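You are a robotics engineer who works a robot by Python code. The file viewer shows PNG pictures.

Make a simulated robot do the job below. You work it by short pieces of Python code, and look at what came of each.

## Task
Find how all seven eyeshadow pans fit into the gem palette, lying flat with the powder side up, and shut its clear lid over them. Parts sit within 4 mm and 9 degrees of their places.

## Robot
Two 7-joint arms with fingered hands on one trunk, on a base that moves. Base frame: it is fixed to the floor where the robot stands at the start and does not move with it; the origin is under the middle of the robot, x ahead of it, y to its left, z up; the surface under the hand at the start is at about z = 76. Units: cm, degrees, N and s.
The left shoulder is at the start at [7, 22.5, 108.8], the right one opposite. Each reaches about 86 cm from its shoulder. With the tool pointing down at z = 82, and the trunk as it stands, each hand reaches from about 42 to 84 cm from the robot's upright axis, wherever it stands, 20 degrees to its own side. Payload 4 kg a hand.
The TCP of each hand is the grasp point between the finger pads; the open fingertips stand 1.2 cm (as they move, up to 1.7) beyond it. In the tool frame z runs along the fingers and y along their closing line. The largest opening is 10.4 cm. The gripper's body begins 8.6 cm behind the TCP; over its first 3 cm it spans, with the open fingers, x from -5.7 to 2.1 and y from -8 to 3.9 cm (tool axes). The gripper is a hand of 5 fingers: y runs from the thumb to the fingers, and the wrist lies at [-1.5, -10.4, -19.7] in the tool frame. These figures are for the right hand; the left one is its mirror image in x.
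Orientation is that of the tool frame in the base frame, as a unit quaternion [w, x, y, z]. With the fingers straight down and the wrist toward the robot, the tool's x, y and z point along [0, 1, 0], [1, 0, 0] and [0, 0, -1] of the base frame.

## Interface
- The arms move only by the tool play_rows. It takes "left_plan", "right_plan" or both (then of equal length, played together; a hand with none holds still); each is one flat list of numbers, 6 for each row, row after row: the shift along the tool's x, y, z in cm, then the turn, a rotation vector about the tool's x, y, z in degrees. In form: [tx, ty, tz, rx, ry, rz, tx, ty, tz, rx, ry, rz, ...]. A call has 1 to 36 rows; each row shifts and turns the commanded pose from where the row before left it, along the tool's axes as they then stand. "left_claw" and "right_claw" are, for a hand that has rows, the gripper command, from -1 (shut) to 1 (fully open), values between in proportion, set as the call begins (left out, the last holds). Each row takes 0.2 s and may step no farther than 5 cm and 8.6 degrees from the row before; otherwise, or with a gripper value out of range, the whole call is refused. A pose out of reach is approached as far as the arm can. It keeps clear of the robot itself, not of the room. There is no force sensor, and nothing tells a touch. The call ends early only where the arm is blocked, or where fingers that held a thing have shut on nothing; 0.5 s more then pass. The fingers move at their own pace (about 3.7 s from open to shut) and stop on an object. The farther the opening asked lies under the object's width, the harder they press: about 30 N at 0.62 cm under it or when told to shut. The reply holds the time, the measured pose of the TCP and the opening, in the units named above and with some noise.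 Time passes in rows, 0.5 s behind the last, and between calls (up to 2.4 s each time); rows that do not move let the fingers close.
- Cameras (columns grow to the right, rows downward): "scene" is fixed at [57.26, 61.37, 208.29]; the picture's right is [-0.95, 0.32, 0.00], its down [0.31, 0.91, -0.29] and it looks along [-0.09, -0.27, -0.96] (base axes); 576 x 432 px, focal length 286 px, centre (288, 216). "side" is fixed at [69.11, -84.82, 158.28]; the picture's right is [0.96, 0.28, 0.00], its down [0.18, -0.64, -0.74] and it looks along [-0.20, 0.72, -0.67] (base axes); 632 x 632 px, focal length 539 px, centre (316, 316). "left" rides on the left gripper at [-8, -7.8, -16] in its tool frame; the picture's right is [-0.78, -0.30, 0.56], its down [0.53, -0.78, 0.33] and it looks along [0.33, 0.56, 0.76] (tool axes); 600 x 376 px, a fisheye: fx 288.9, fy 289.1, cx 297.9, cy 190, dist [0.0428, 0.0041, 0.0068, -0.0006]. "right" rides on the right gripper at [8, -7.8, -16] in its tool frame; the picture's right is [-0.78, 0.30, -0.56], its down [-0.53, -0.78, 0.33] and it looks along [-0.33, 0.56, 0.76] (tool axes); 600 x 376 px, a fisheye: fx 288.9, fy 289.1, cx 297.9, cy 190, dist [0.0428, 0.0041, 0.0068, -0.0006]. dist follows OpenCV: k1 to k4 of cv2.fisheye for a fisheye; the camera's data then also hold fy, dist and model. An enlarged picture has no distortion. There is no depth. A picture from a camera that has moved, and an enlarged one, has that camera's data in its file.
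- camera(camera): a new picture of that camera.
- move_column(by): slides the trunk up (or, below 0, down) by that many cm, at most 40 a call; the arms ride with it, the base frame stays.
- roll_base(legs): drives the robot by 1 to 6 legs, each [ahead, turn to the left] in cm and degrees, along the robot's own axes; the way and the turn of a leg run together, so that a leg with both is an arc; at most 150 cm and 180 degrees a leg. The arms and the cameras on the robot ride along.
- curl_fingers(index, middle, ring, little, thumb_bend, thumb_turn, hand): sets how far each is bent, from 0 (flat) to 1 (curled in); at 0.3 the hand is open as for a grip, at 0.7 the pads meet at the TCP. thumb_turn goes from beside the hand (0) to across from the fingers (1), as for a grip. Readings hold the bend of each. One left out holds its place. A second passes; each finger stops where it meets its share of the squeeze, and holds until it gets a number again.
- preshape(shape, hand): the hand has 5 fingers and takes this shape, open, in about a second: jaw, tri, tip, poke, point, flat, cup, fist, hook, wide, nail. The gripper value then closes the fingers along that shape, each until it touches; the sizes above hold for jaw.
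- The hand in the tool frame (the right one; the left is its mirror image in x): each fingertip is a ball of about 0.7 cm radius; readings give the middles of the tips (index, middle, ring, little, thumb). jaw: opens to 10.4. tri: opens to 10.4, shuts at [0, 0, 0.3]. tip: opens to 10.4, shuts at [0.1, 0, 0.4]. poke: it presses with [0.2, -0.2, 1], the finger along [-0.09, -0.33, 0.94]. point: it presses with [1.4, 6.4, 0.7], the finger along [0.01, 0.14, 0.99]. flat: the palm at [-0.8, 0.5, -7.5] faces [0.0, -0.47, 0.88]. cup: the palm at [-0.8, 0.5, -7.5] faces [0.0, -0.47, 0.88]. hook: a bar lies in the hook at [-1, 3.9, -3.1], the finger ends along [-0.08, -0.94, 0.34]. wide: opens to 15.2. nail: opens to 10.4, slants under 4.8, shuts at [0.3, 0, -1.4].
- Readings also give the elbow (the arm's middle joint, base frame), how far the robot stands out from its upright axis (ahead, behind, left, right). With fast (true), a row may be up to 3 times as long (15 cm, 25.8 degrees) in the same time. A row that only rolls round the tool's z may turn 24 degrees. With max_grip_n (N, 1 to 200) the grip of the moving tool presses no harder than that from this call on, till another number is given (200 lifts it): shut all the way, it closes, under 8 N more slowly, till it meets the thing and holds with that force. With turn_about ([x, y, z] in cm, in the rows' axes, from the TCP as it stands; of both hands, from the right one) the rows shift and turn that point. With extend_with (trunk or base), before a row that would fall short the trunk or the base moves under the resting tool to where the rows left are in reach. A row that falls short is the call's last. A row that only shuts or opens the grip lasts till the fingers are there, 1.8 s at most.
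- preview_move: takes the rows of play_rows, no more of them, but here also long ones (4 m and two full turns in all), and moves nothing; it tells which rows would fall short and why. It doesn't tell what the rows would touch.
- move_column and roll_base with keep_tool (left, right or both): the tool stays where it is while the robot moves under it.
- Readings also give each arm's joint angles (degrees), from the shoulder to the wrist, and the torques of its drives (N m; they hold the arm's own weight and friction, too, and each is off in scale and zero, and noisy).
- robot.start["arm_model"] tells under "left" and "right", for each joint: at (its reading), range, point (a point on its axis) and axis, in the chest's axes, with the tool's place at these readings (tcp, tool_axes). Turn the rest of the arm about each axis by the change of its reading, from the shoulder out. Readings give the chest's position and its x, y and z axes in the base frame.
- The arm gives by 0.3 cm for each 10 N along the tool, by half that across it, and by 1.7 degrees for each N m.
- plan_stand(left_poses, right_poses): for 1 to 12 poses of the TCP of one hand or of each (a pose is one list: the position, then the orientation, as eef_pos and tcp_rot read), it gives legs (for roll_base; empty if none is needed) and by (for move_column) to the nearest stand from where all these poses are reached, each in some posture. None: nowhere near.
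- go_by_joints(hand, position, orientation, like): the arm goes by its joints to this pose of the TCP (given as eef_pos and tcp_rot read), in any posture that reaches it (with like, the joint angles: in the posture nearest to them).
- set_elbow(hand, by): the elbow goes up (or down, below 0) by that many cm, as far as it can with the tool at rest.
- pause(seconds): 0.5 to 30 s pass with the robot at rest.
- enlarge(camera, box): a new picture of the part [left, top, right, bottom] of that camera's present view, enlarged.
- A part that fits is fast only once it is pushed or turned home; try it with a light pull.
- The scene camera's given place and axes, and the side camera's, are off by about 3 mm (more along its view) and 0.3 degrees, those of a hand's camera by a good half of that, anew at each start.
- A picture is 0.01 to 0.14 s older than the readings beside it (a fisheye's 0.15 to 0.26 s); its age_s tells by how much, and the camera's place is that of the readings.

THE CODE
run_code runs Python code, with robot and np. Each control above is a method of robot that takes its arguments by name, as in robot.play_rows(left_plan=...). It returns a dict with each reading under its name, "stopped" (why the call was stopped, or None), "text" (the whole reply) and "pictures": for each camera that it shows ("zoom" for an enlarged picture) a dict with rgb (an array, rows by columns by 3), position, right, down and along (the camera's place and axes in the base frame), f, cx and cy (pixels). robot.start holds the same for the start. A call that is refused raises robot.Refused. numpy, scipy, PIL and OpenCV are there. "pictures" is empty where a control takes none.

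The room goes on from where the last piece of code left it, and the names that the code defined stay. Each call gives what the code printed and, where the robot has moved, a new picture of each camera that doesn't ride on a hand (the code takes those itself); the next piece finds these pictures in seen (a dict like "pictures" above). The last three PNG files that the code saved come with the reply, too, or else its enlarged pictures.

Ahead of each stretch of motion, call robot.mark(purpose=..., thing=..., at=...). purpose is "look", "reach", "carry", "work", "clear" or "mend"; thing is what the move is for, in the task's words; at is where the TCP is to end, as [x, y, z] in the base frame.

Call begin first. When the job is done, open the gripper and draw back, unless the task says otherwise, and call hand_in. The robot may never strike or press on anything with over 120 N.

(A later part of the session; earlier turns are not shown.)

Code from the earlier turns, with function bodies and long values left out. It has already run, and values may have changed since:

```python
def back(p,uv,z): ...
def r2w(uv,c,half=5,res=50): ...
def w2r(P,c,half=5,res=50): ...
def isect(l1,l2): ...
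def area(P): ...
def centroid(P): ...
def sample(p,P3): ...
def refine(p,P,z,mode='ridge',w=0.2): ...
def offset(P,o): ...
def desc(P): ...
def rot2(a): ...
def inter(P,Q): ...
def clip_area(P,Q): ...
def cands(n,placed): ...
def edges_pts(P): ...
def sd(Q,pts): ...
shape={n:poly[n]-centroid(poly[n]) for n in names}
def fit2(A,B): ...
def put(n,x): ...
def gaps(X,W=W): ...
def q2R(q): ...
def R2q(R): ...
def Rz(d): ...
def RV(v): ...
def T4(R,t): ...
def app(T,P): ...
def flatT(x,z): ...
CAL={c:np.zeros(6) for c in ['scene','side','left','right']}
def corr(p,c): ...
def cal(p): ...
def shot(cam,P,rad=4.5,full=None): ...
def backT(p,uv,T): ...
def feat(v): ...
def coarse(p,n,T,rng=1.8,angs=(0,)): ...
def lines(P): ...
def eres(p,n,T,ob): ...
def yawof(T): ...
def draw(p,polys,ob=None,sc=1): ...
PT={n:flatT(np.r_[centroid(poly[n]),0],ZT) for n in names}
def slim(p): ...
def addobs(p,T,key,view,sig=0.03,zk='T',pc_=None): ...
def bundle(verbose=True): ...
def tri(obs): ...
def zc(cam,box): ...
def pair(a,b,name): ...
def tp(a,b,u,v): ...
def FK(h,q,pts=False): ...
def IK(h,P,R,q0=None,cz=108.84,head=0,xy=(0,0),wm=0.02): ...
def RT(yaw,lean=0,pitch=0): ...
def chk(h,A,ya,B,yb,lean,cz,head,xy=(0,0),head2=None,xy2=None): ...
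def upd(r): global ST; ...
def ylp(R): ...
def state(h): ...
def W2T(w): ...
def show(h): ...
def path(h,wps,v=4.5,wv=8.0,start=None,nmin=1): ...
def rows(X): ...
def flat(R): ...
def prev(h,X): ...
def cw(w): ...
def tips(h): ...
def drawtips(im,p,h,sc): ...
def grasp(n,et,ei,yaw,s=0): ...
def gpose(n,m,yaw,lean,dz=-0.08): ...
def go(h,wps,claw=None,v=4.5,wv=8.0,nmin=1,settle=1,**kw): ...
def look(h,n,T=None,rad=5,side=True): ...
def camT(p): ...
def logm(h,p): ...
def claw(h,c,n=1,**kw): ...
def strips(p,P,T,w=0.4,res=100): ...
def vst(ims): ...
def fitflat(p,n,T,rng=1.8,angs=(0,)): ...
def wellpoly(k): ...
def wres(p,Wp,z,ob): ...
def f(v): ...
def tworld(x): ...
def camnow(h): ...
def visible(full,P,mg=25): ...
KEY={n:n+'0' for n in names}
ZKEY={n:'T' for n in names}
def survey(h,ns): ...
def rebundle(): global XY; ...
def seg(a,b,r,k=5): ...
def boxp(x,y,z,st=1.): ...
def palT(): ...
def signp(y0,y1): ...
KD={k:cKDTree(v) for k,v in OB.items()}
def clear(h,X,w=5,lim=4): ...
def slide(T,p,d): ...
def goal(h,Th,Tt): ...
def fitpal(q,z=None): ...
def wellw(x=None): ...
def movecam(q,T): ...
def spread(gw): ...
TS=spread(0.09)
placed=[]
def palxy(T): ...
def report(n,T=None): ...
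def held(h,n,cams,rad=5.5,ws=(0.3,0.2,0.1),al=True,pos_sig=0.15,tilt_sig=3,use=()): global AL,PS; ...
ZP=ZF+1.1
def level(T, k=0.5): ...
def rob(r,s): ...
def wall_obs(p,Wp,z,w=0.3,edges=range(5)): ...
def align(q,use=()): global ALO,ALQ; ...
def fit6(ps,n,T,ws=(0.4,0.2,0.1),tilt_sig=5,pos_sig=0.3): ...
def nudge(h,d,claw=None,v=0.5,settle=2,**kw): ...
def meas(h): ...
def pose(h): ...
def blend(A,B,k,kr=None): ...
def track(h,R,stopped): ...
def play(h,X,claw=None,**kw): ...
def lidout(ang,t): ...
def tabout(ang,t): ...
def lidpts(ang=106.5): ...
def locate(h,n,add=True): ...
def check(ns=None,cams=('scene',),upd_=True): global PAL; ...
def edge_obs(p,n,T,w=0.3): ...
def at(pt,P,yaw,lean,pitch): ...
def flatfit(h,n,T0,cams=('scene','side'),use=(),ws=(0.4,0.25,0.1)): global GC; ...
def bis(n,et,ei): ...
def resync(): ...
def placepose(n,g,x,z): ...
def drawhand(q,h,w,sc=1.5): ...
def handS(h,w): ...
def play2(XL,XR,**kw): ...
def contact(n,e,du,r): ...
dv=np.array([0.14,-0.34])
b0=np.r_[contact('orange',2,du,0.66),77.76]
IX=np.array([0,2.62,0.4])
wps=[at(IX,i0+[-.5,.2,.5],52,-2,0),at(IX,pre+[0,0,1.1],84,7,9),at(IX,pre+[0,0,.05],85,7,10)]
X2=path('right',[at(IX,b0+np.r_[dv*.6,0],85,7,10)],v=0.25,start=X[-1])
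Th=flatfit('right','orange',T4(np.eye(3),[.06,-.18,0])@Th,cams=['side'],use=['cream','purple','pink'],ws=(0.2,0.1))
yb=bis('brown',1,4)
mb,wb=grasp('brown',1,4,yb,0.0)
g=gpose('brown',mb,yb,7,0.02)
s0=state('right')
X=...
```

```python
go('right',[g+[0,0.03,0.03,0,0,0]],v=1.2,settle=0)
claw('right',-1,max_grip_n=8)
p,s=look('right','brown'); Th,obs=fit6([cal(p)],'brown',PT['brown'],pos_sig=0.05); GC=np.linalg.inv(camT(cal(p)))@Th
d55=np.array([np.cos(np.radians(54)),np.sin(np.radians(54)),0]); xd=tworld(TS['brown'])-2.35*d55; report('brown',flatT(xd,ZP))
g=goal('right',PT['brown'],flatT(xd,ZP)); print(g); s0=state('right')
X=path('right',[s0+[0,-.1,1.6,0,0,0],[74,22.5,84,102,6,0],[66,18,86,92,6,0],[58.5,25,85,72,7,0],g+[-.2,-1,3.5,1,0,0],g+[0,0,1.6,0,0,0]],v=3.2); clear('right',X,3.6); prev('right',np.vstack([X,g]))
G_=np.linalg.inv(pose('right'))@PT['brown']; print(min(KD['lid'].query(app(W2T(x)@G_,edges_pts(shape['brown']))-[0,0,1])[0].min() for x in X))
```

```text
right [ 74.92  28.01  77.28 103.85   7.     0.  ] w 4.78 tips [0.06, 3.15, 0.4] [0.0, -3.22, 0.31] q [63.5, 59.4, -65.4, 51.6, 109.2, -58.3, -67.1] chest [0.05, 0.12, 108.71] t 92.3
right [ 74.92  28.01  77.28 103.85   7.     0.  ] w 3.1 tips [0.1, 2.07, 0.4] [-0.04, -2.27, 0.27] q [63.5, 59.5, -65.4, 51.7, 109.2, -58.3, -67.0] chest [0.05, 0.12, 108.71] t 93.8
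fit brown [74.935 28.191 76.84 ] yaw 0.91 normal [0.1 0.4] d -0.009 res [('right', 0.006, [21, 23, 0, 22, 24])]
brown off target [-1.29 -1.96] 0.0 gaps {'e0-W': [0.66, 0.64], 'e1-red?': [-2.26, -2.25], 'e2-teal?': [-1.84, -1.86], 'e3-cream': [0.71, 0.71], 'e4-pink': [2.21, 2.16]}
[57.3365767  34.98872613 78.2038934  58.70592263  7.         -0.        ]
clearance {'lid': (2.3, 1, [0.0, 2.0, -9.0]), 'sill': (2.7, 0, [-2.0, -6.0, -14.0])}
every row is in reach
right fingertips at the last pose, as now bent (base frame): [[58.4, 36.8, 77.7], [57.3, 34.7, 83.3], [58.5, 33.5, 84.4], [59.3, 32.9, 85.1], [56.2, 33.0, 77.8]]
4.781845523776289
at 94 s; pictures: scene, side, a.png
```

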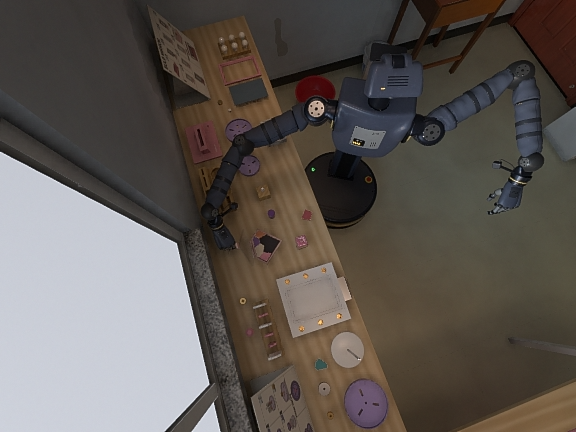

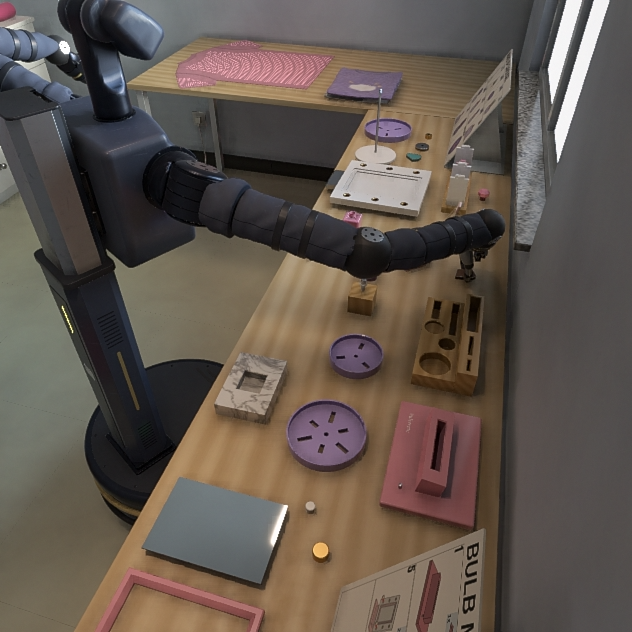

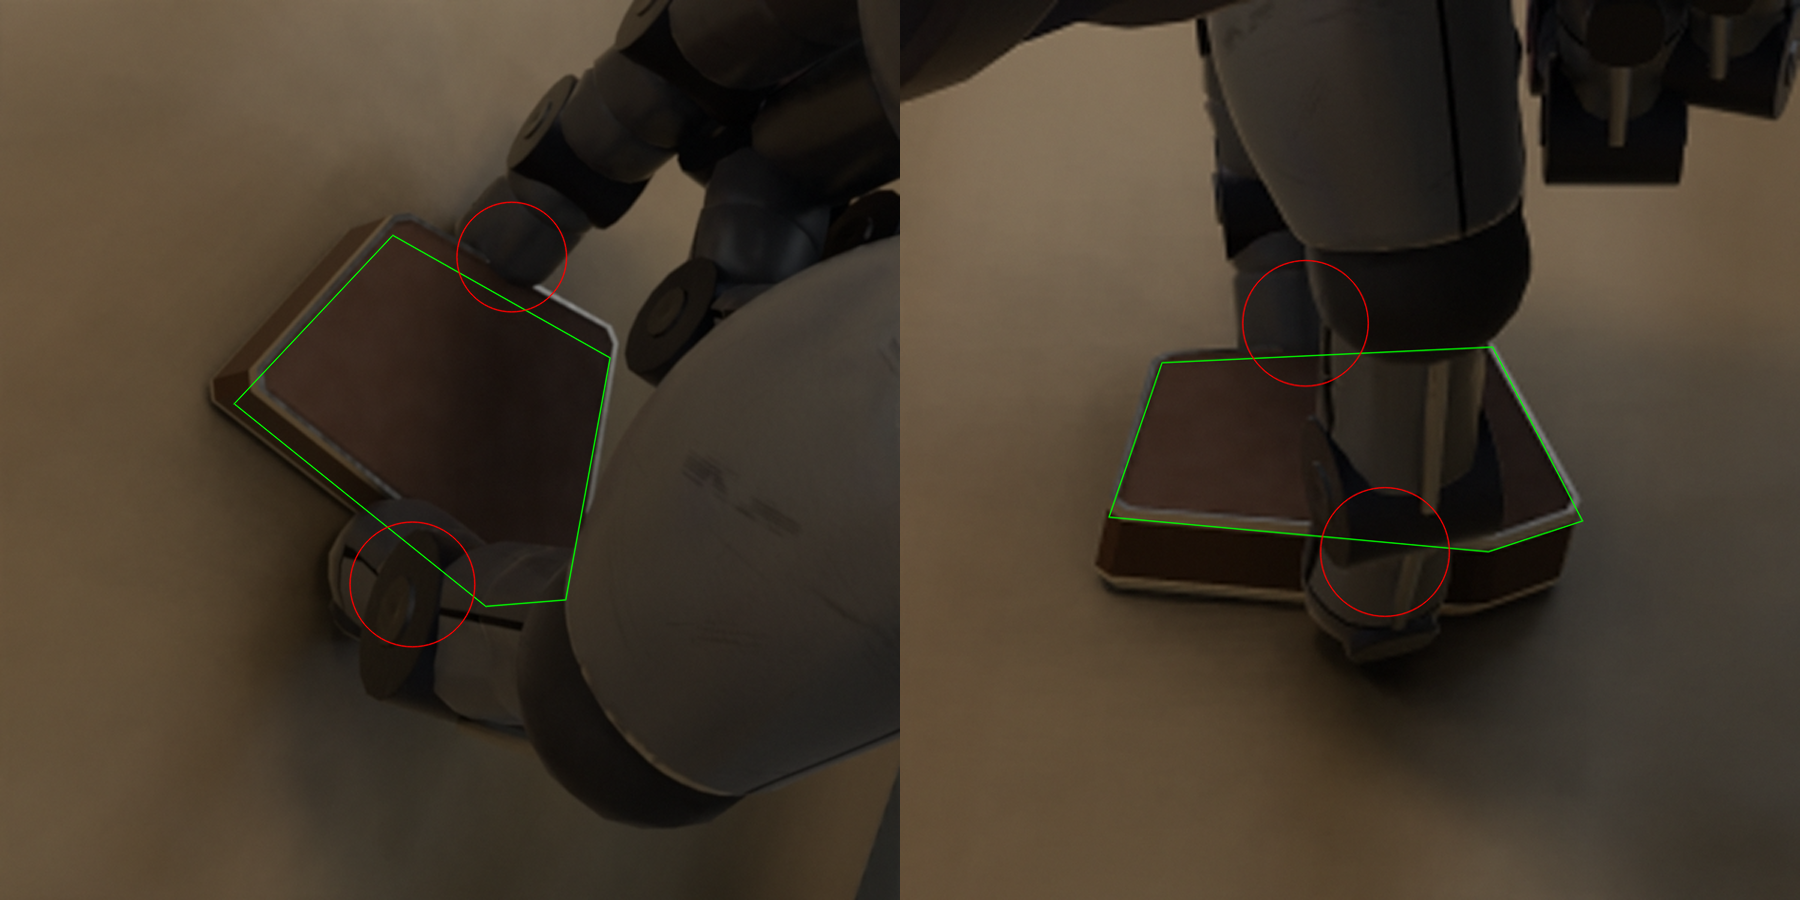

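```python
robot.mark(purpose='carry',thing='brown eyeshadow pan',at=g[:3].tolist())
play('right',np.vstack([X,X[-1:]]))
USE=['cream','purple','pink']
Th=held('right','brown',['scene'],use=USE,ws=(0.3,0.2,0.1)); report('brown',Th)
```

```text
right [57.31 34.98 79.73 58.72  7.06  0.05] w 2.92 tips [-0.04, 2.1, 0.33] [0.09, -2.28, 0.32] q [61.7, 58.3, -69.3, 101.7, 44.0, -67.0, 46.2] chest [-0.07, 0.03, 108.92] t 97.4
align right [-0.02  -0.163  0.011 -0.006 -0.003  0.077] 0.014 [21  0  0  0 19]
predicted [57.46  34.957 79.244] -44.25 [0.4 0.3]
fit brown [57.373 34.979 79.282] yaw -45.43 normal [ 0.5 -0.8] d -0.006 res [('right', 0.007, [21, 14, 0, 8, 6])]
brown off target [-1.19 -1.79] -0.3 gaps {'e0-W': [0.6, 0.56], 'e1-red?': [-2.04, -2.06], 'e2-teal?': [-1.66, -1.69], 'e3-cream': [0.68, 0.67], 'e4-pink': [2.01, 1.95]}
at 97 s; pictures: scene, side, a.png
```

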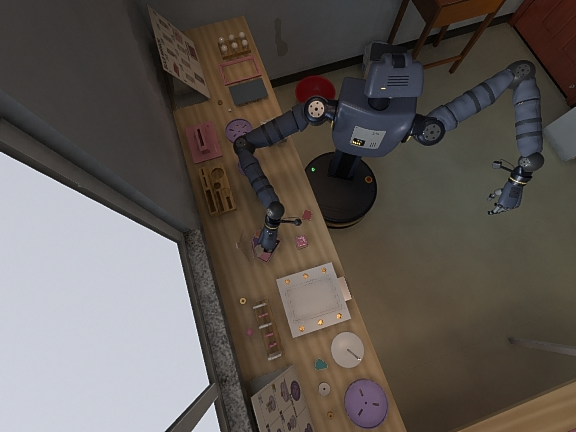

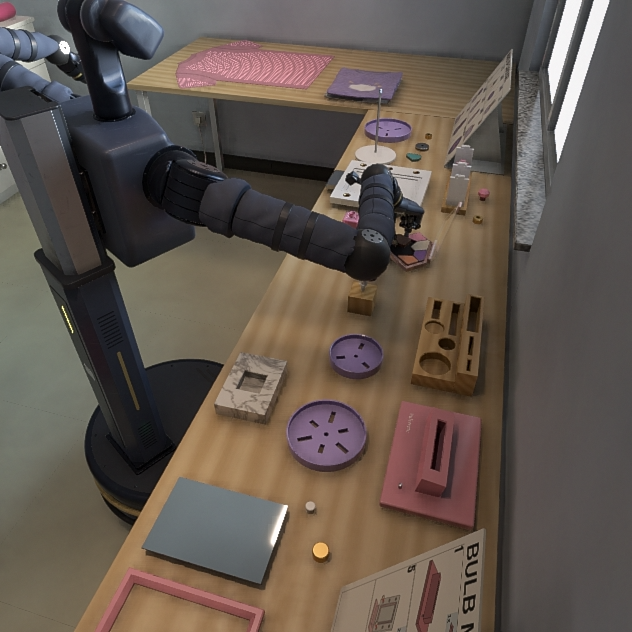

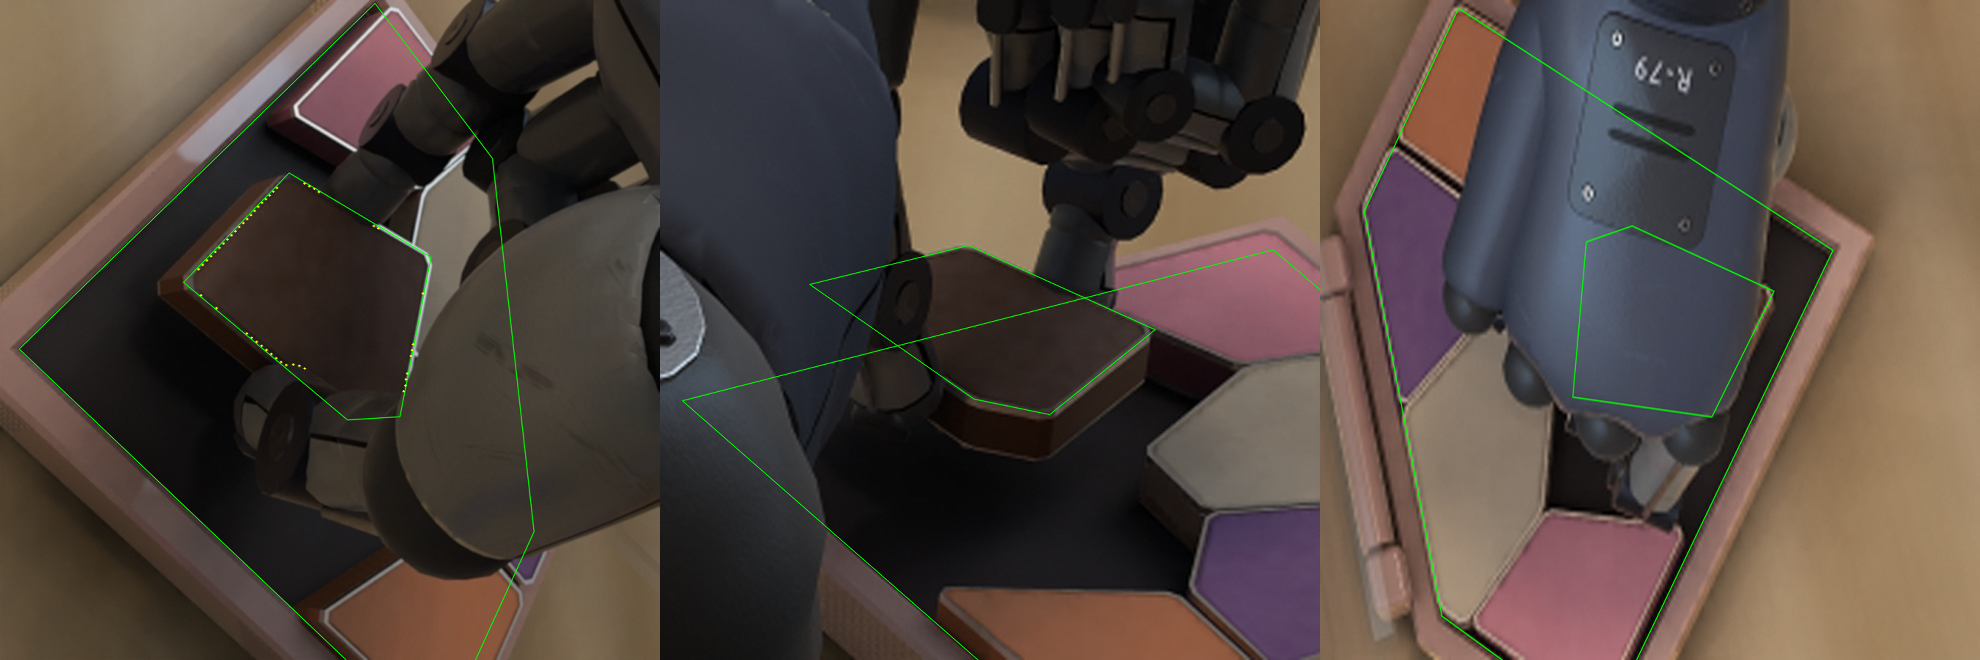

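```python
GC=np.linalg.inv(camT(PS['right']))@Th
nudge('right',[0.15,-0.28,-1.47,0.3],v=0.7,settle=0)
claw('right',cw(4.05))
Th=flatfit('right','brown',flatT(np.r_[Th[:2,3]+[.15,-.28],np.radians(-45.1)],ZP),cams=['side'],use=USE,ws=(0.3,0.2,0.1))
PT['brown']=flatT(np.r_[Th[:2,3],np.radians(yawof(Th))],ZP); KEY['brown']='brown1'; ZKEY['brown']='P'
dv=tworld(TS['brown'])[:2]+[0.03,-0.1]-Th[:2,3]; du=dv/np.linalg.norm(dv); print(dv,np.degrees(np.arctan2(*du[::-1])))
b0=np.r_[contact('brown',1,du,0.8),77.74]; TH=np.array([0,-2.75,0.38]); th0=app(pose('right'),TH); print(th0,b0)
```

```text
right [57.48 34.71 78.24 59.02  7.06  0.05] w 2.92 tips [-0.04, 2.1, 0.33] [0.09, -2.28, 0.32] q [60.0, 58.5, -69.7, 101.3, 42.7, -65.2, 46.8] chest [-0.05, 0.02, 108.92] t 98.5
right [57.48 34.71 78.24 59.02  7.06  0.05] w 3.87 tips [-0.01, 2.76, 0.38] [-0.04, -2.79, 0.26] q [60.0, 58.5, -69.6, 101.3, 42.7, -65.2, 46.8] chest [-0.06, 0.02, 108.92] t 100.0
align right [ 0.026 -0.037 -0.04   0.001  0.003  0.056] 0.015 [19  0  0  5 21]
predicted [57.549 34.659 77.715] -45.04 [ 0. -0.]
fit brown [57.523 34.609 77.757] yaw -45.73 normal [-0.3 -0. ] d 0.002 res [('right', 0.006, [21, 24, 5, 19, 22]), ('side', 0.018, [8, 9, 8, 16, 20])]
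brown off target [-1.02 -2.15] -0.6 gaps {'e0-W': [0.98, 0.93], 'e1-red?': [-2.23, -2.27], 'e2-teal?': [-2.02, -2.06], 'e3-cream': [0.41, 0.37], 'e4-pink': [2.3, 2.22]}
[1.15344506 1.99863831] 60.010091506513035
contact at 2.87 of 4.06
[56.10218086 32.32847558 77.86980398] [56.17640537 32.51931502 77.74      ]
at 100 s; pictures: scene, side, a.png
```

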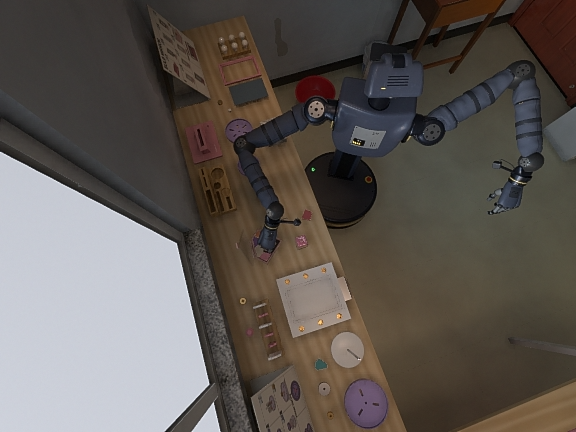

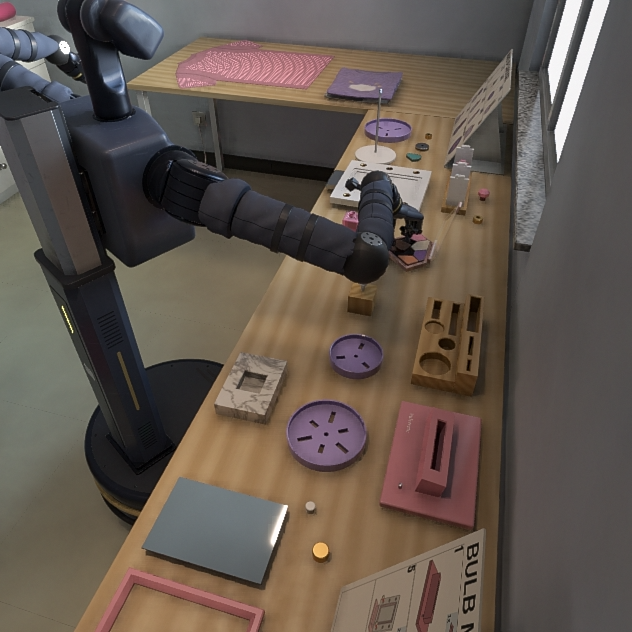

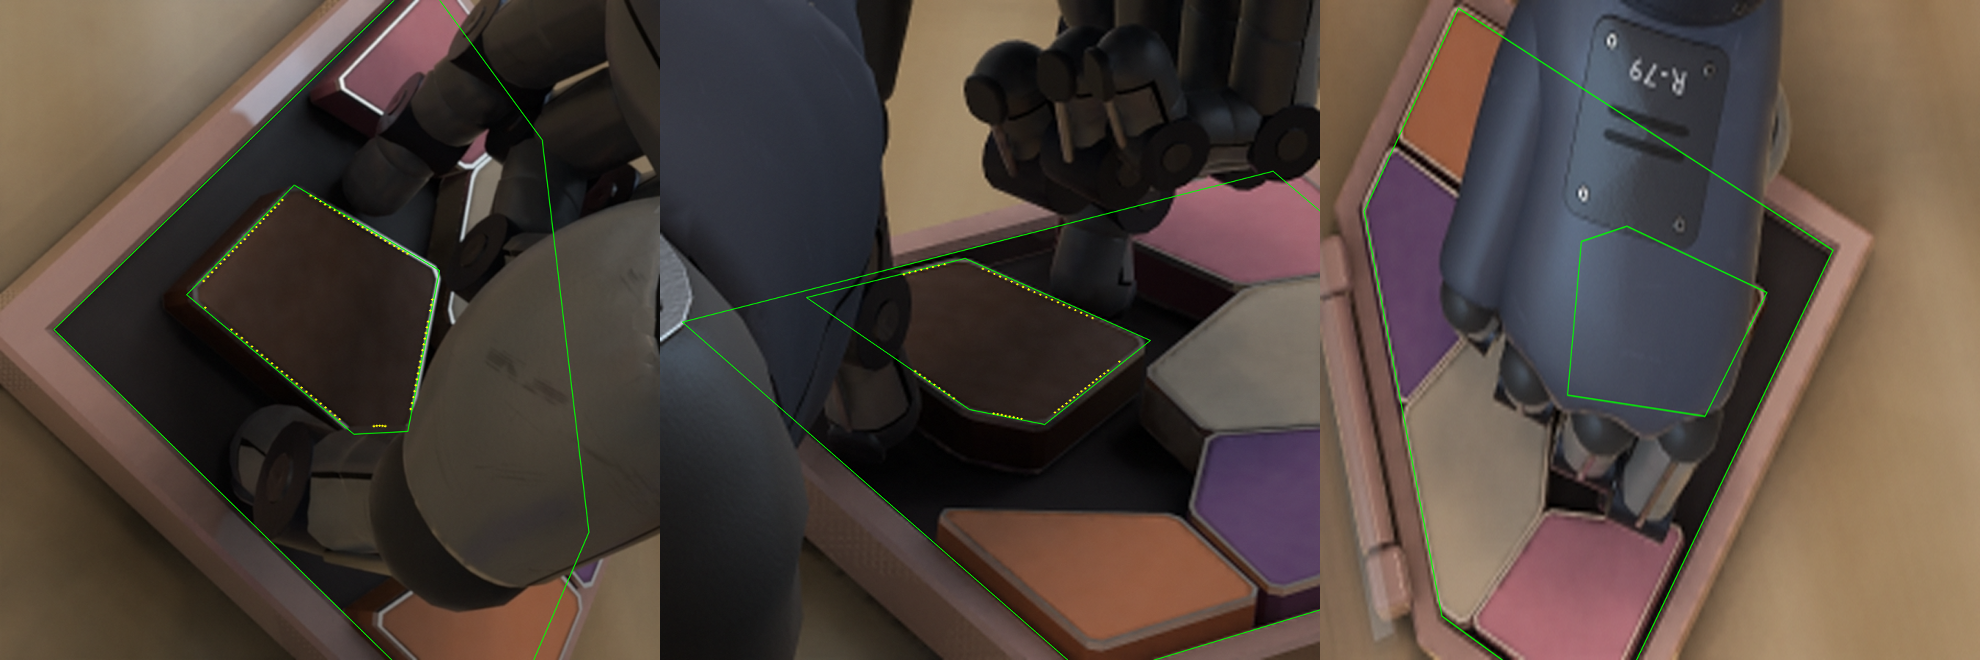

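```python
pre=b0-np.r_[du*.18,0]
X=path('right',[at(TH,pre,59,5,-16)],v=0.8,wv=7); X2=path('right',[at(TH,b0+np.r_[dv*.85,0],59,5,-16)],v=0.45,start=X[-1]); X=np.vstack([X,X2[1:],X2[-1:]]); clear('right',X,4)
robot.mark(purpose='work',thing='brown eyeshadow pan',at=at(TH,b0+np.r_[dv,0],59,5,-16)[:3].tolist())
play('right',X)
Th=flatfit('right','brown',T4(np.eye(3),np.r_[dv*.85,0])@PT['brown'],cams=['side','scene'],use=USE,ws=(0.3,0.2,0.1)); print(app(np.linalg.inv(Th),app(pose('right'),TH)))
```

```text
clearance {}
right [ 58.33  36.39  78.93  58.98   5.01 -15.99] w 3.96 tips [-0.01, 2.76, 0.38] [0.05, -2.75, 0.29] q [54.0, 62.4, -69.2, 105.8, 24.0, -51.6, 59.8] chest [-0.09, -0.0, 108.93] t 102.8
align right [-0.061 -0.195  0.052 -0.085 -0.059  0.091] 0.023 [11  0  1  0 25]
predicted [58.439 36.11  77.802] -45.64 [-0.1  0.1]
fit brown [58.369 36.204 77.786] yaw -46.4 normal [-0.2  0. ] d 0.012 res [('right', 0.005, [21, 28, 0, 19, 22]), ('side', 0.032, [13, 6, 8, 6, 19]), ('scene', 0.003, [21, 5])]
brown off target [-0.25 -0.52] -1.3 gaps {'e0-W': [0.3, 0.21], 'e1-red?': [-0.42, -0.51], 'e2-teal?': [-0.4, -0.45], 'e3-cream': [0.29, 0.22], 'e4-pink': [0.53, 0.4]}
[ 0.6052503  -2.3171425   0.02325183]
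at 103 s; pictures: scene, side, a.png
```

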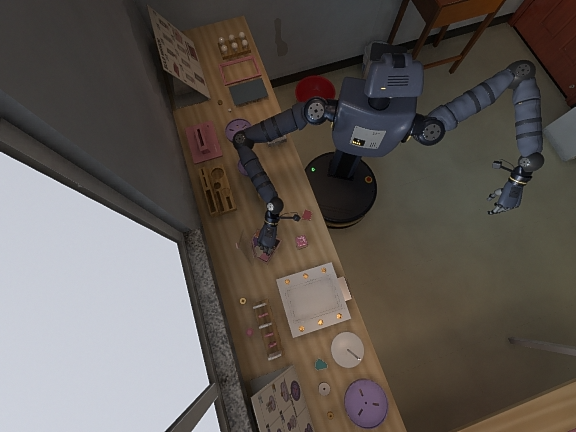

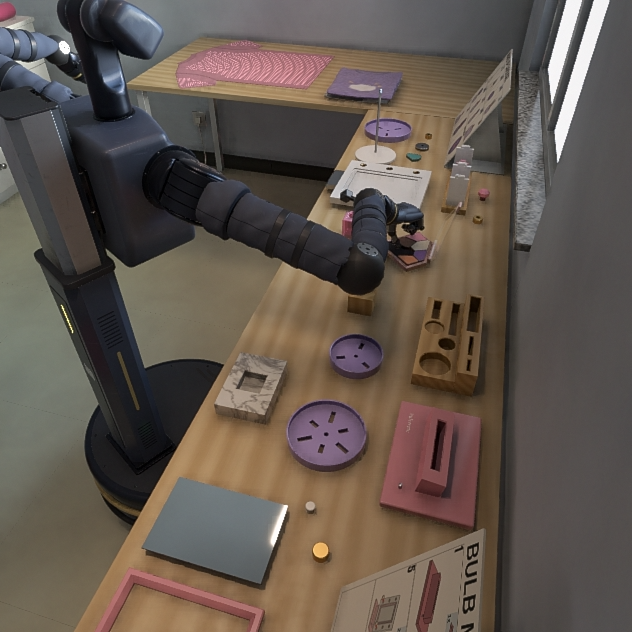

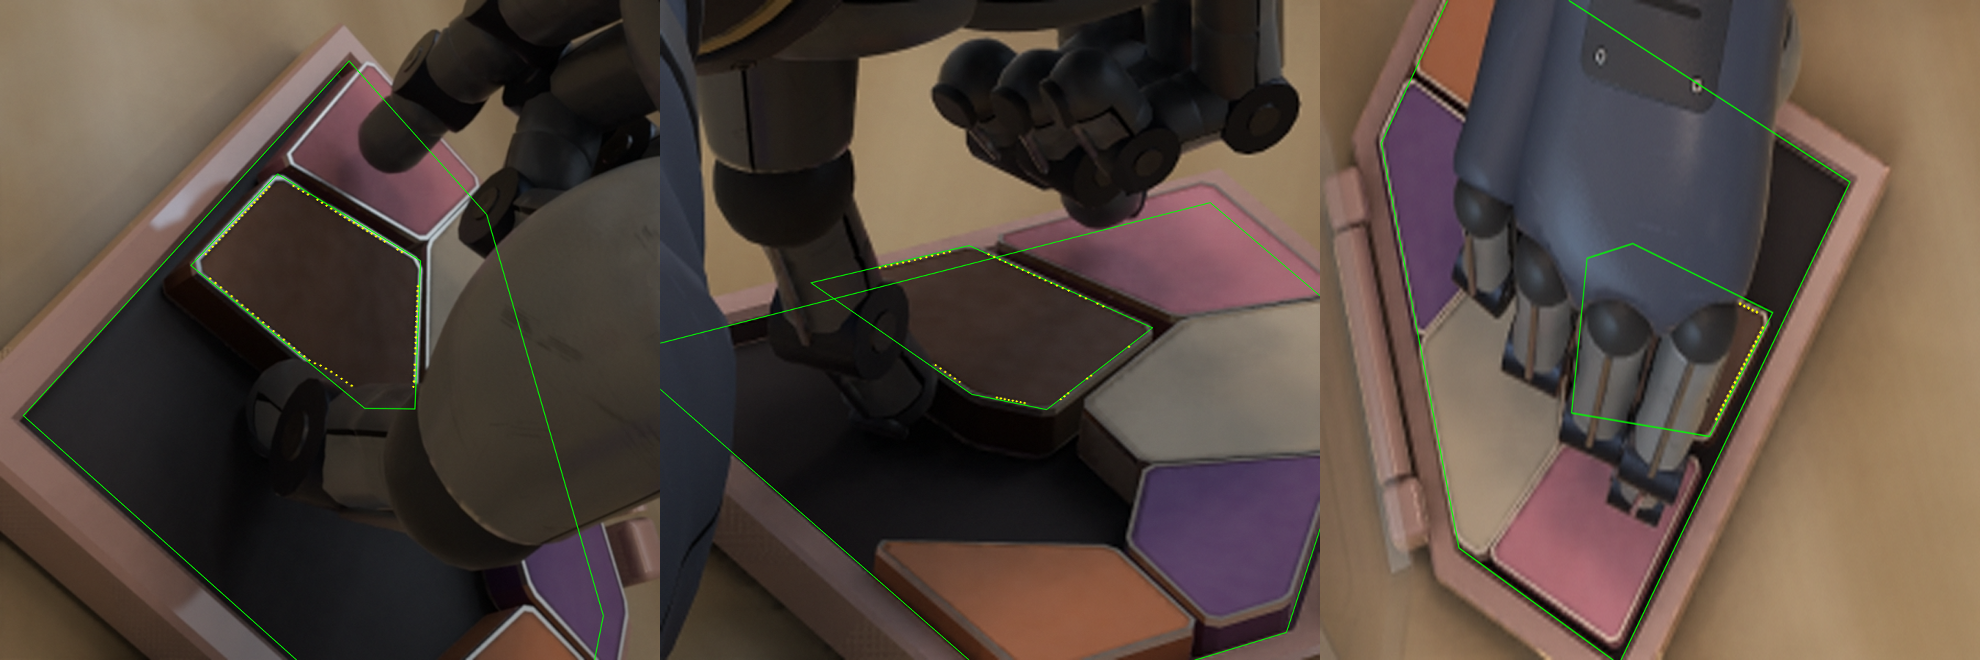

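```python
nudge('right',[0.34,0.60,0],v=0.25,settle=2)
Th=flatfit('right','brown',T4(np.eye(3),[.32,.56,0])@Th,cams=['side','scene'],use=['cream','purple'],ws=(0.25,0.15,0.1))
placed.append('brown'); PT['brown']=flatT(np.r_[Th[:2,3],np.radians(yawof(Th))],ZP)
check(['pink','purple','cream'],cams=('side','scene')); report('pink'); report('brown')
```

```text
right [ 58.67  36.99  78.93  58.98   5.01 -15.99] w 3.98 tips [-0.01, 2.76, 0.38] [-0.18, -2.8, 0.29] q [54.4, 61.4, -69.1, 104.1, 24.5, -51.3, 58.8] chest [-0.09, -0.01, 108.94] t 104.4
align right [-0.038 -0.311 -0.029 -0.002 -0.027 -0.136] 0.012 [13  0  1  0 22]
predicted [58.656 36.457 77.757] -46.54 [-0.2  0.1]
fit brown [58.888 36.753 77.771] yaw -45.17 normal [ 0.2 -0. ] d 0.004 res [('right', 0.005, [21, 23, 0, 17, 22]), ('side', 0.009, [12, 6, 8, 8, 19]), ('scene', 0.002, [19, 4])]
brown off target [0.24 0.06] -0.0 gaps {'e0-W': [0.19, 0.16], 'e1-red?': [0.28, 0.28], 'e2-teal?': [0.18, 0.16], 'e3-cream': [-0.0, -0.0], 'e4-pink': [-0.23, -0.28]}
pal scene [64.66 34.25] -1.8 [ 6  0 11  0 15] 43
side pink [0.081 0.206] -0.4 (0.03, 0.006, [26, 20, 27, 20], 94)
scene pink [0.098 0.19 ] -0.5 (0.045, 0.002, [0, 19, 27, 13], 62)
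side purple [-0.003 -0.008] -0.2 (0.038, 0.006, [15, 17, 10, 29, 22], 93)
scene purple [-0.002 -0.001] 0.0 (0.051, 0.008, [0, 16, 10, 29, 7], 66)
side cream [0.194 0.028] 0.3 (0.037, 0.011, [25, 0, 0, 0, 0, 16], 67)
scene cream [0.017 0.27 ] -0.3 (0.04, 0.011, [28, 0, 20, 5, 0, 1], 59)
pink off target [ 0.08 -0.01] 0.0 gaps {'e0-brown': [-0.04, -0.03], 'e1-cream': [0.18, 0.12], 'e2-W': [-0.02, 0.0], 'e3-W': [0.12, 0.11]}
brown off target [0.24 0.06] -0.0 gaps {'e0-W': [0.19, 0.16], 'e1-red?': [0.28, 0.28], 'e2-teal?': [0.18, 0.16], 'e3-cream': [-0.0, -0.0], 'e4-pink': [-0.03, -0.04]}
at 104 s; pictures: scene, side, a.png, c.png
```

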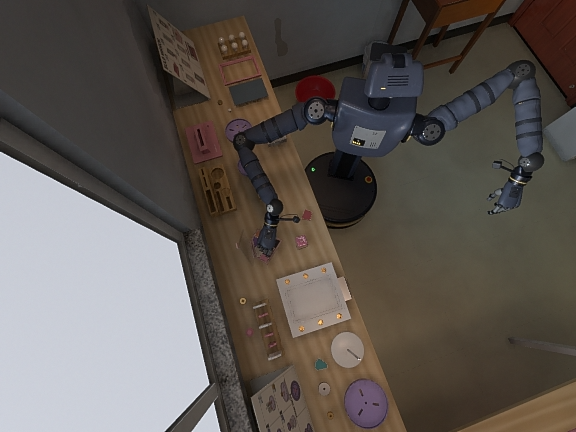

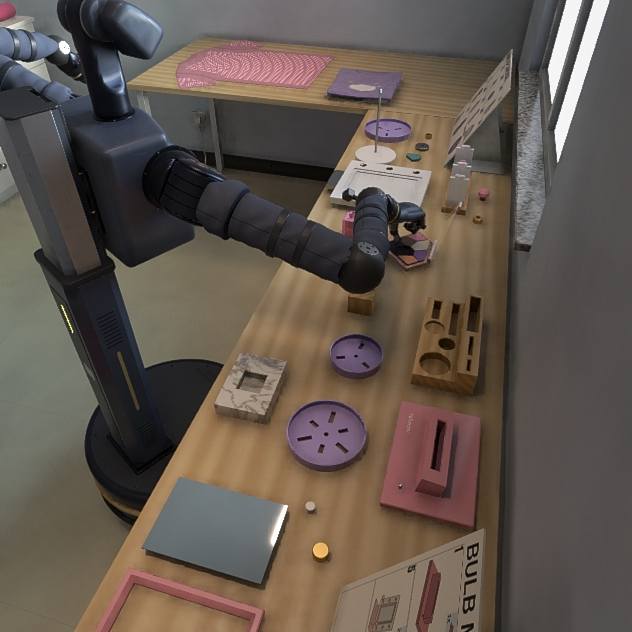

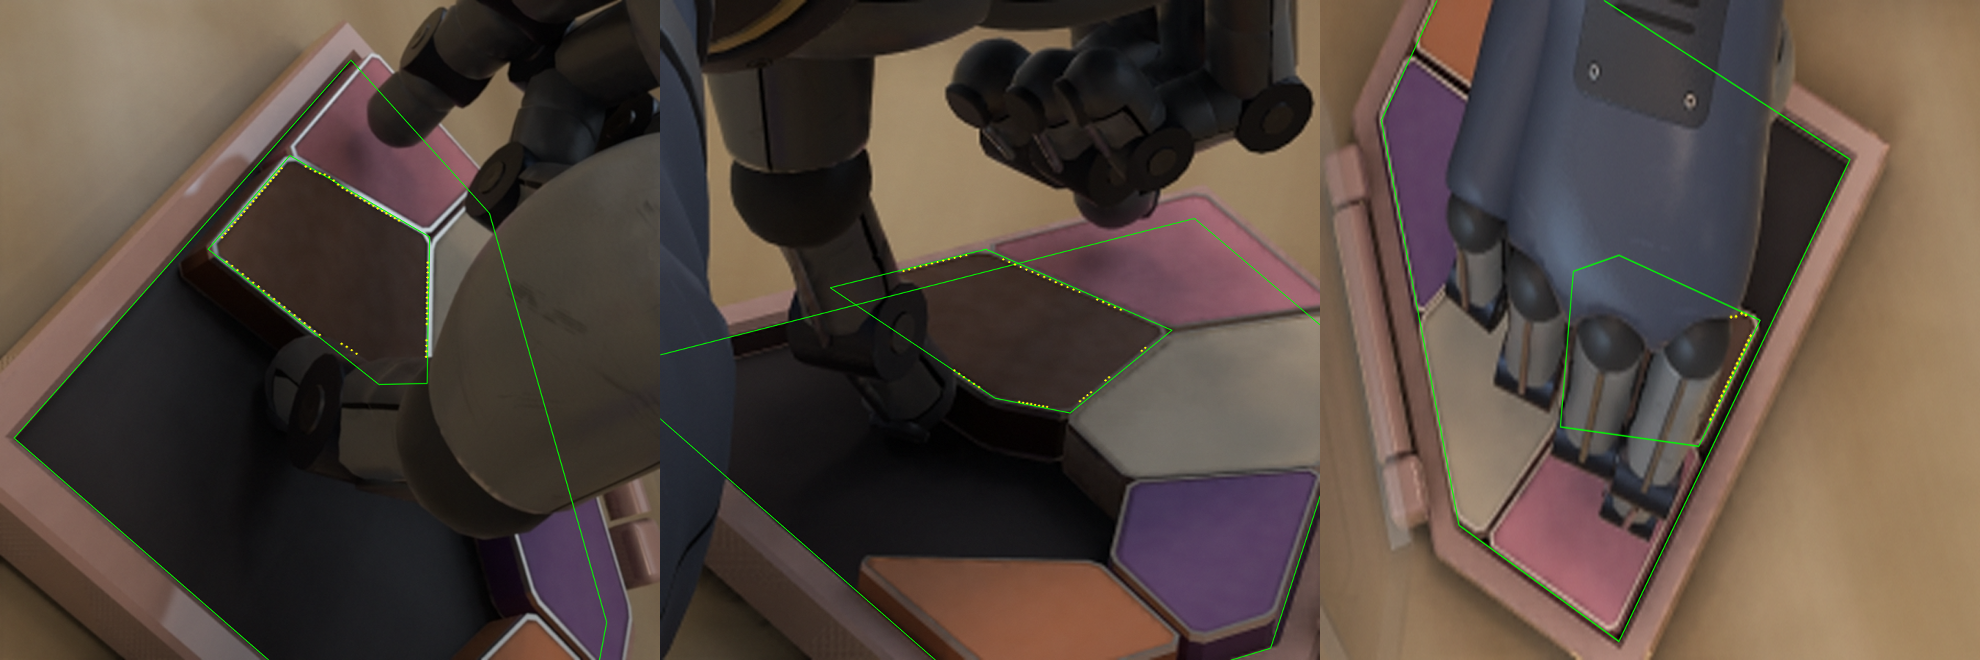

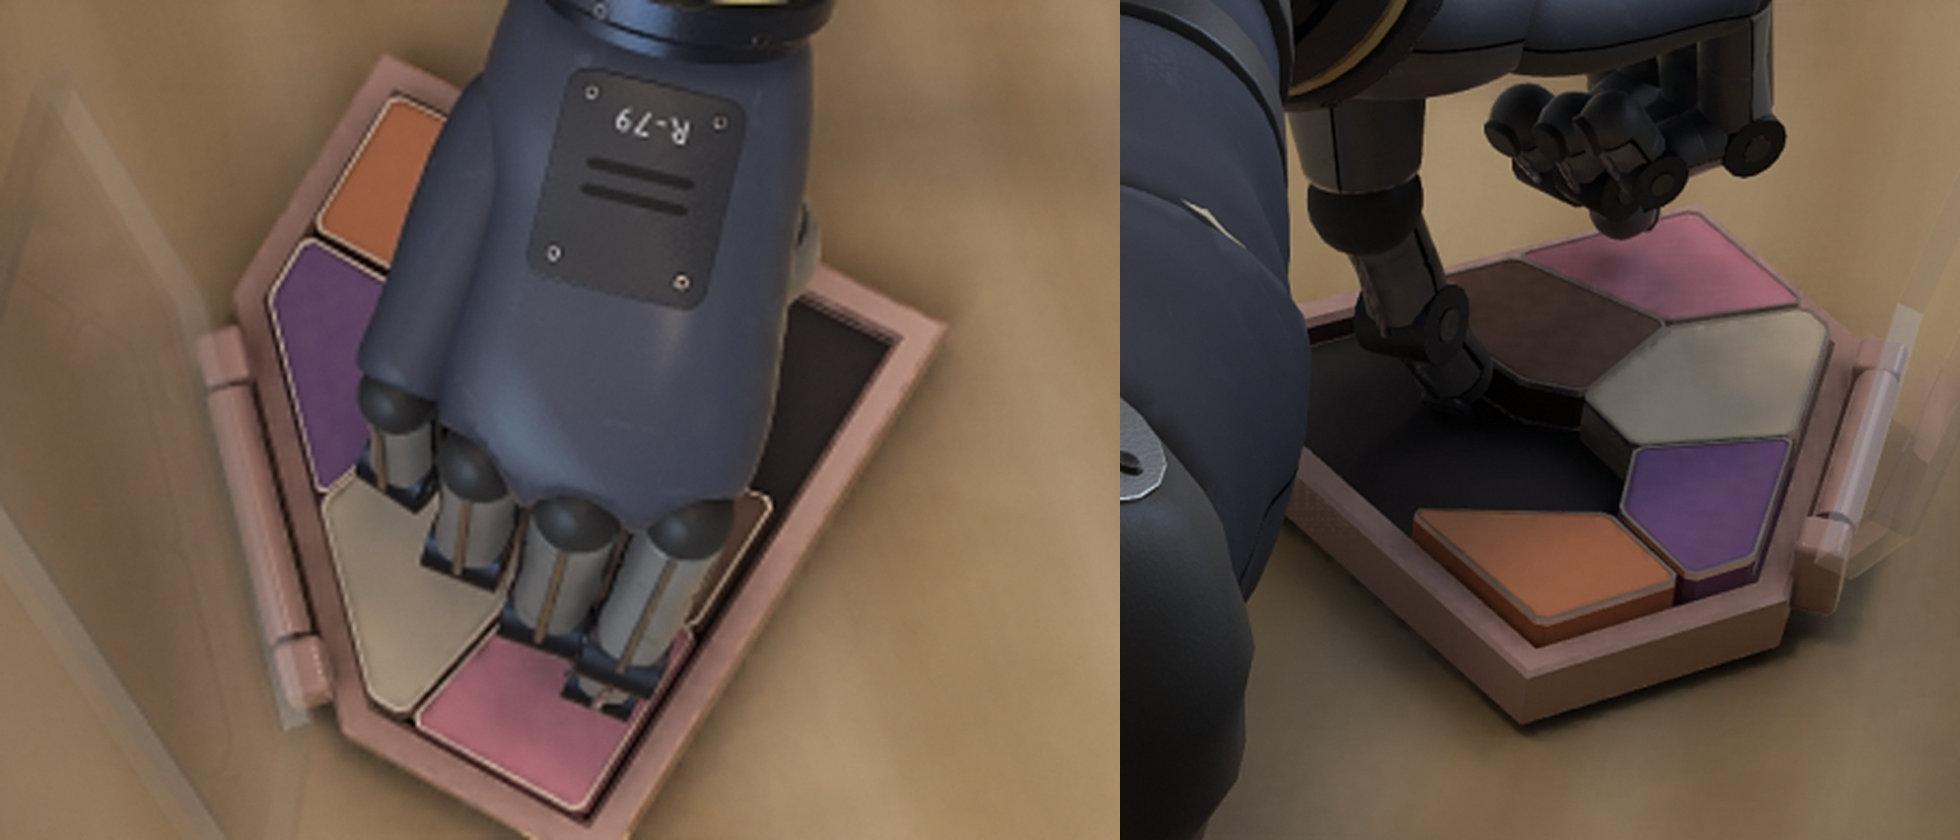

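```python
PT['cream']=flatT([62.766,35.672,np.radians(-177.0)],ZP)
opts={}
for et,ei in ((0,3),(1,4)):
    y=bis('teal',et,ei); print('yaw',y)
    for s_ in (0,0.25,-0.25,-0.45): mt,wt=grasp('teal',et,ei,y,s_)
    for lean in (-30,-20,-10,0,10,20,30):
        g=gpose('teal',mt,y,lean,0.02); print(lean,end=' '); clear('right',[g,g+[0,0,3,0,0,0]],wt+1.2,5); print('      place',end=' '); clear('right',placepose('teal',g,tworld(TS['teal']),ZP+.95),wt+.6)
```

```text
yaw -19.907290132598632
 edge 0 at 1.1 of 1.61 off normal 1.9
 edge 3 at 0.82 of 1.93 off normal 1.9
 width 5.01 mid [-0.19  0.07]
 edge 0 at 0.85 of 1.61 off normal 1.9
 edge 3 at 1.07 of 1.93 off normal 1.9
 width 5.03 mid [-0.11  0.3 ]
 edge 0 at 1.35 of 1.61 off normal 1.9
 edge 3 at 0.57 of 1.93 off normal 1.9
 width 5.0 mid [-0.28 -0.17]
 edge 0 at 1.55 of 1.61 off normal 1.9
 edge 3 at 0.37 of 1.93 off normal 1.9
 width 4.98 mid [-0.35 -0.35]
-30 clearance {'pole': (0.7, 1, [-2.0, -9.0, -18.0]), 'frame': (4.2, 0, [-4.0, 2.0, -9.0])}
      place clearance {'lid': (-0.7, 0, [-4.0, 2.0, -9.0])}
-20 clearance {'pole': (-1.8, 0, [-2.0, -10.0, -20.0])}
      place clearance {'lid': (0.4, 0, [-4.0, 2.0, -9.0])}
-10 clearance {'pole': (-3.4, 0, [-2.0, -10.0, -20.0])}
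      place clearance {'lid': (1.7, 0, [-4.0, 2.0, -9.0])}
0 clearance {'pole': (-0.4, 0, [-2.0, -10.0, -20.0])}
      place clearance {'lid': (2.5, 0, [-4.0, 2.0, -4.0])}
10 clearance {'pole': (3.0, 0, [-2.0, -9.0, -18.0])}
      place clearance {'lid': (3.1, 0, [-3.0, 3.0, -4.0])}
20 clearance {}
      place clearance {'lid': (3.1, 0, [0.0, 3.0, 0.0])}
30 clearance {}
      place clearance {'lid': (3.1, 0, [0.0, 3.0, 0.0])}
yaw 32.468354083268835
 edge 1 at 1.72 of 3.91 off normal 8.0
 edge 4 at 1.24 of 1.23 off normal 8.0
 width 4.31 mid [0.3  0.19]
 edge 1 at 1.46 of 3.91 off normal 8.0
 edge 4 at 1.49 of 1.23 off normal 8.0
 width 4.38 mid [0.16 0.4 ]
 edge 1 at 1.97 of 3.91 off normal 8.0
 edge 4 at 0.99 of 1.23 off normal 8.0
 width 4.24 mid [ 0.43 -0.02]
 edge 1 at 2.17 of 3.91 off normal 8.0
 edge 4 at 0.79 of 1.23 off normal 8.0
 width 4.19 mid [ 0.54 -0.19]
-30 clearance {'sign1': (4.6, 0, [-3.0, 3.0, -4.0])}
      place clearance {'lid': (-1.8, 0, [-4.0, -1.0, -11.0])}
-20 clearance {'pole': (2.8, 0, [8.0, -8.0, -17.0])}
      place clearance {'lid': (-0.4, 0, [-4.0, -3.0, -12.0])}
-10 clearance {'pole': (1.2, 1, [8.0, -8.0, -17.0])}
      place clearance {'lid': (1.4, 0, [-4.0, -1.0, -5.0])}
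0 clearance {'pole': (1.9, 0, [8.0, -8.0, -17.0])}
      place clearance {'lid': (2.4, 0, [-4.0, -1.0, -5.0])}
10 clearance {'pole': (-0.5, 0, [-2.0, -10.0, -20.0])}
      place clearance {'lid': (3.5, 0, [-4.0, -1.0, -5.0])}
20 clearance {'pole': (-2.7, 0, [-2.0, -10.0, -20.0])}
      place clearance {}
30 clearance {'pole': (-1.1, 0, [-2.0, -10.0, -20.0])}
      place clearance {}
at 104 s; pictures: none, as the robot has not moved
```

```python
yt=bis('teal',0,3); mt,wt=grasp('teal',0,3,yt,0.2)
for lean in (10,15,20,25,30):
    g=gpose('teal',mt,yt,lean,0.02); print(lean,end=' '); clear('left',[g,g+[0,0,3,0,0,0],g+[0,0,6,0,0,0],g+[0,0,10,0,0,0]],wt+1.2,6); print('      place',end=' '); clear('left',placepose('teal',g,tworld(TS['teal']),ZP+.95),wt+.6)
gt=gpose('teal',mt,yt,20,0.02); gtp=placepose('teal',gt,tworld(TS['teal']),ZP+.95)
RG={}
for et,ei in ((1,3),(2,0),(0,2)):
    y=bis('red',et,ei); mr,wr=grasp('red',et,ei,y,0); g=gpose('red',mr,y,0,0.02); RG[(et,ei)]=(g,placepose('red',g,tworld(TS['red']),ZP+.95)); print(g[3],RG[(et,ei)][1][3])
def mg(h,g,cz,head,xy):
    q,e,m=IK(h,g[:3],RT(*g[3:]),cz=cz,head=head,xy=xy); return f'{m if e<.1 else -e:3.0f}'
for xy in ((10,18),(13,23),(16,28),(8,28)):
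    for head in (-15,0,15,30):
        print(xy,head,'teal',mg('left',gt,108.8,head,xy),mg('left',gtp,108.8,head,xy),*[f'| {h[0]}{k}'+mg(h,a,108.8,head,xy)+mg(h,b,108.8,head,xy) for h in ('left','right') for k,(a,b) in RG.items()])
```

```text
edge 0 at 0.9 of 1.61 off normal 1.9
 edge 3 at 1.02 of 1.93 off normal 1.9
 width 5.03 mid [-0.13  0.26]
10 clearance {'pole': (0.5, 0, [-8.0, -8.0, -17.0]), 'sign1': (5.7, 0, [-0.0, 4.0, -1.0])}
      place clearance {'lid': (3.5, 0, [-0.0, 4.0, -1.0])}
15 clearance {'pole': (1.3, 0, [-8.0, -8.0, -17.0]), 'sign1': (5.7, 0, [-0.0, 4.0, -1.0])}
      place clearance {'lid': (3.5, 0, [-0.0, 4.0, -1.0])}
20 clearance {'pole': (2.5, 0, [-8.0, -8.0, -17.0]), 'sign1': (5.6, 0, [-0.0, 4.0, -1.0])}
      place clearance {'lid': (3.6, 0, [-0.0, 3.0, 0.0])}
25 clearance {'pole': (4.0, 0, [-8.0, -8.0, -17.0]), 'sign1': (5.6, 0, [-0.0, 4.0, -1.0])}
      place clearance {'lid': (3.6, 0, [-0.0, 3.0, 0.0])}
30 clearance {'pole': (5.5, 0, [-8.0, -8.0, -17.0]), 'sign1': (5.6, 0, [-0.0, 4.0, -1.0])}
      place clearance {'lid': (3.6, 0, [-0.0, 3.0, 0.0])}
 edge 1 at 1.99 of 3.7 off normal 7.9
 edge 3 at 1.9 of 4.23 off normal 7.9
 width 4.7 mid [-0.03 -0.04]
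53.1267978099721 -42.66985720640071
 edge 2 at 2.69 of 5.14 off normal 3.5
 edge 0 at 1.96 of 4.06 off normal 3.5
 width 4.02 mid [-0.06  0.04]
144.41456508811635 48.617910071743545
 edge 0 at 1.96 of 4.06 off normal 3.5
 edge 2 at 2.69 of 5.14 off normal 3.5
 width 4.02 mid [-0.06  0.04]
-35.58543491188364 -131.38208992825645
(10, 18) -15 teal  -3   6 | l(1, 3) -6 10 | l(2, 0)-11  0 | l(0, 2) -9 15 | r(1, 3) 18 -5 | r(2, 0) 18 10 | r(0, 2) -2-13
(10, 18) 0 teal  -3   8 | l(1, 3) -4 20 | l(2, 0)-11  0 | l(0, 2) -5  7 | r(1, 3) 10  1 | r(2, 0) 29 27 | r(0, 2)  0 -9
(10, 18) 15 teal  -4  25 | l(1, 3) -1 33 | l(2, 0)-11  1 | l(0, 2) -1 17 | r(1, 3)  1  0 | r(2, 0) 23 34 | r(0, 2) -3 -6
(10, 18) 30 teal  -7  25 | l(1, 3)  0 40 | l(2, 0) -7  5 | l(0, 2)  8 17 | r(1, 3) -3  0 | r(2, 0) 11 21 | r(0, 2) -6 -9
(13, 23) -15 teal  14   0 | l(1, 3) -8  4 | l(2, 0)-11  0 | l(0, 2) -7 14 | r(1, 3)  8 -2 | r(2, 0) 27 19 | r(0, 2) -1-11
(13, 23) 0 teal  17   9 | l(1, 3) -5 14 | l(2, 0)-11  0 | l(0, 2) -4  9 | r(1, 3)  0  0 | r(2, 0) 24 35 | r(0, 2) -2 -7
(13, 23) 15 teal  -0   9 | l(1, 3) -2 27 | l(2, 0)-11  9 | l(0, 2) -1 13 | r(1, 3) -4  0 | r(2, 0) 12 22 | r(0, 2) -5 -7
(13, 23) 30 teal  -3  22 | l(1, 3) -0 38 | l(2, 0)-11  8 | l(0, 2)  6 18 | r(1, 3) -7  0 | r(2, 0)  1 10 | r(0, 2) -8 -9
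(16, 28) -15 teal   6   0 | l(1, 3)-10 -0 | l(2, 0)-11  1 | l(0, 2) -4 18 | r(1, 3) -1  0 | r(2, 0) 23 28 | r(0, 2) -1 -9
(16, 28) 0 teal  14   4 | l(1, 3) -7 11 | l(2, 0)-11  1 | l(0, 2) -2 13 | r(1, 3) -4  0 | r(2, 0) 13 23 | r(0, 2) -4 -5
(16, 28) 15 teal  23   4 | l(1, 3) -4 23 | l(2, 0)-11  0 | l(0, 2)  1 10 | r(1, 3) -7  0 | r(2, 0)  2 11 | r(0, 2) -7 -8
(16, 28) 30 teal  30  15 | l(1, 3) -4 34 | l(2, 0)-10  8 | l(0, 2)  7 17 | r(1, 3) -9 -1 | r(2, 0) -3  0 | r(0, 2) -9-11
(8, 28) -15 teal  14   1 | l(1, 3) -6 14 | l(2, 0)-13  0 | l(0, 2) -3 15 | r(1, 3)  9  3 | r(2, 0) 28 25 | r(0, 2)  0 -7
(8, 28) 0 teal  20  12 | l(1, 3) -3 26 | l(2, 0)-13  1 | l(0, 2)  2 22 | r(1, 3) -0  1 | r(2, 0) 23 38 | r(0, 2)  0 -4
(8, 28) 15 teal  24  19 | l(1, 3)  0 40 | l(2, 0)-14  1 | l(0, 2) 11 25 | r(1, 3) -4  0 | r(2, 0) 14 24 | r(0, 2) -3 -6
(8, 28) 30 teal  -2  13 | l(1, 3) -2 27 | l(2, 0)-13  5 | l(0, 2) 19  0 | r(1, 3) -8  0 | r(2, 0)  3 12 | r(0, 2) -5 -8
at 104 s; pictures: none, as the robot has not moved
```

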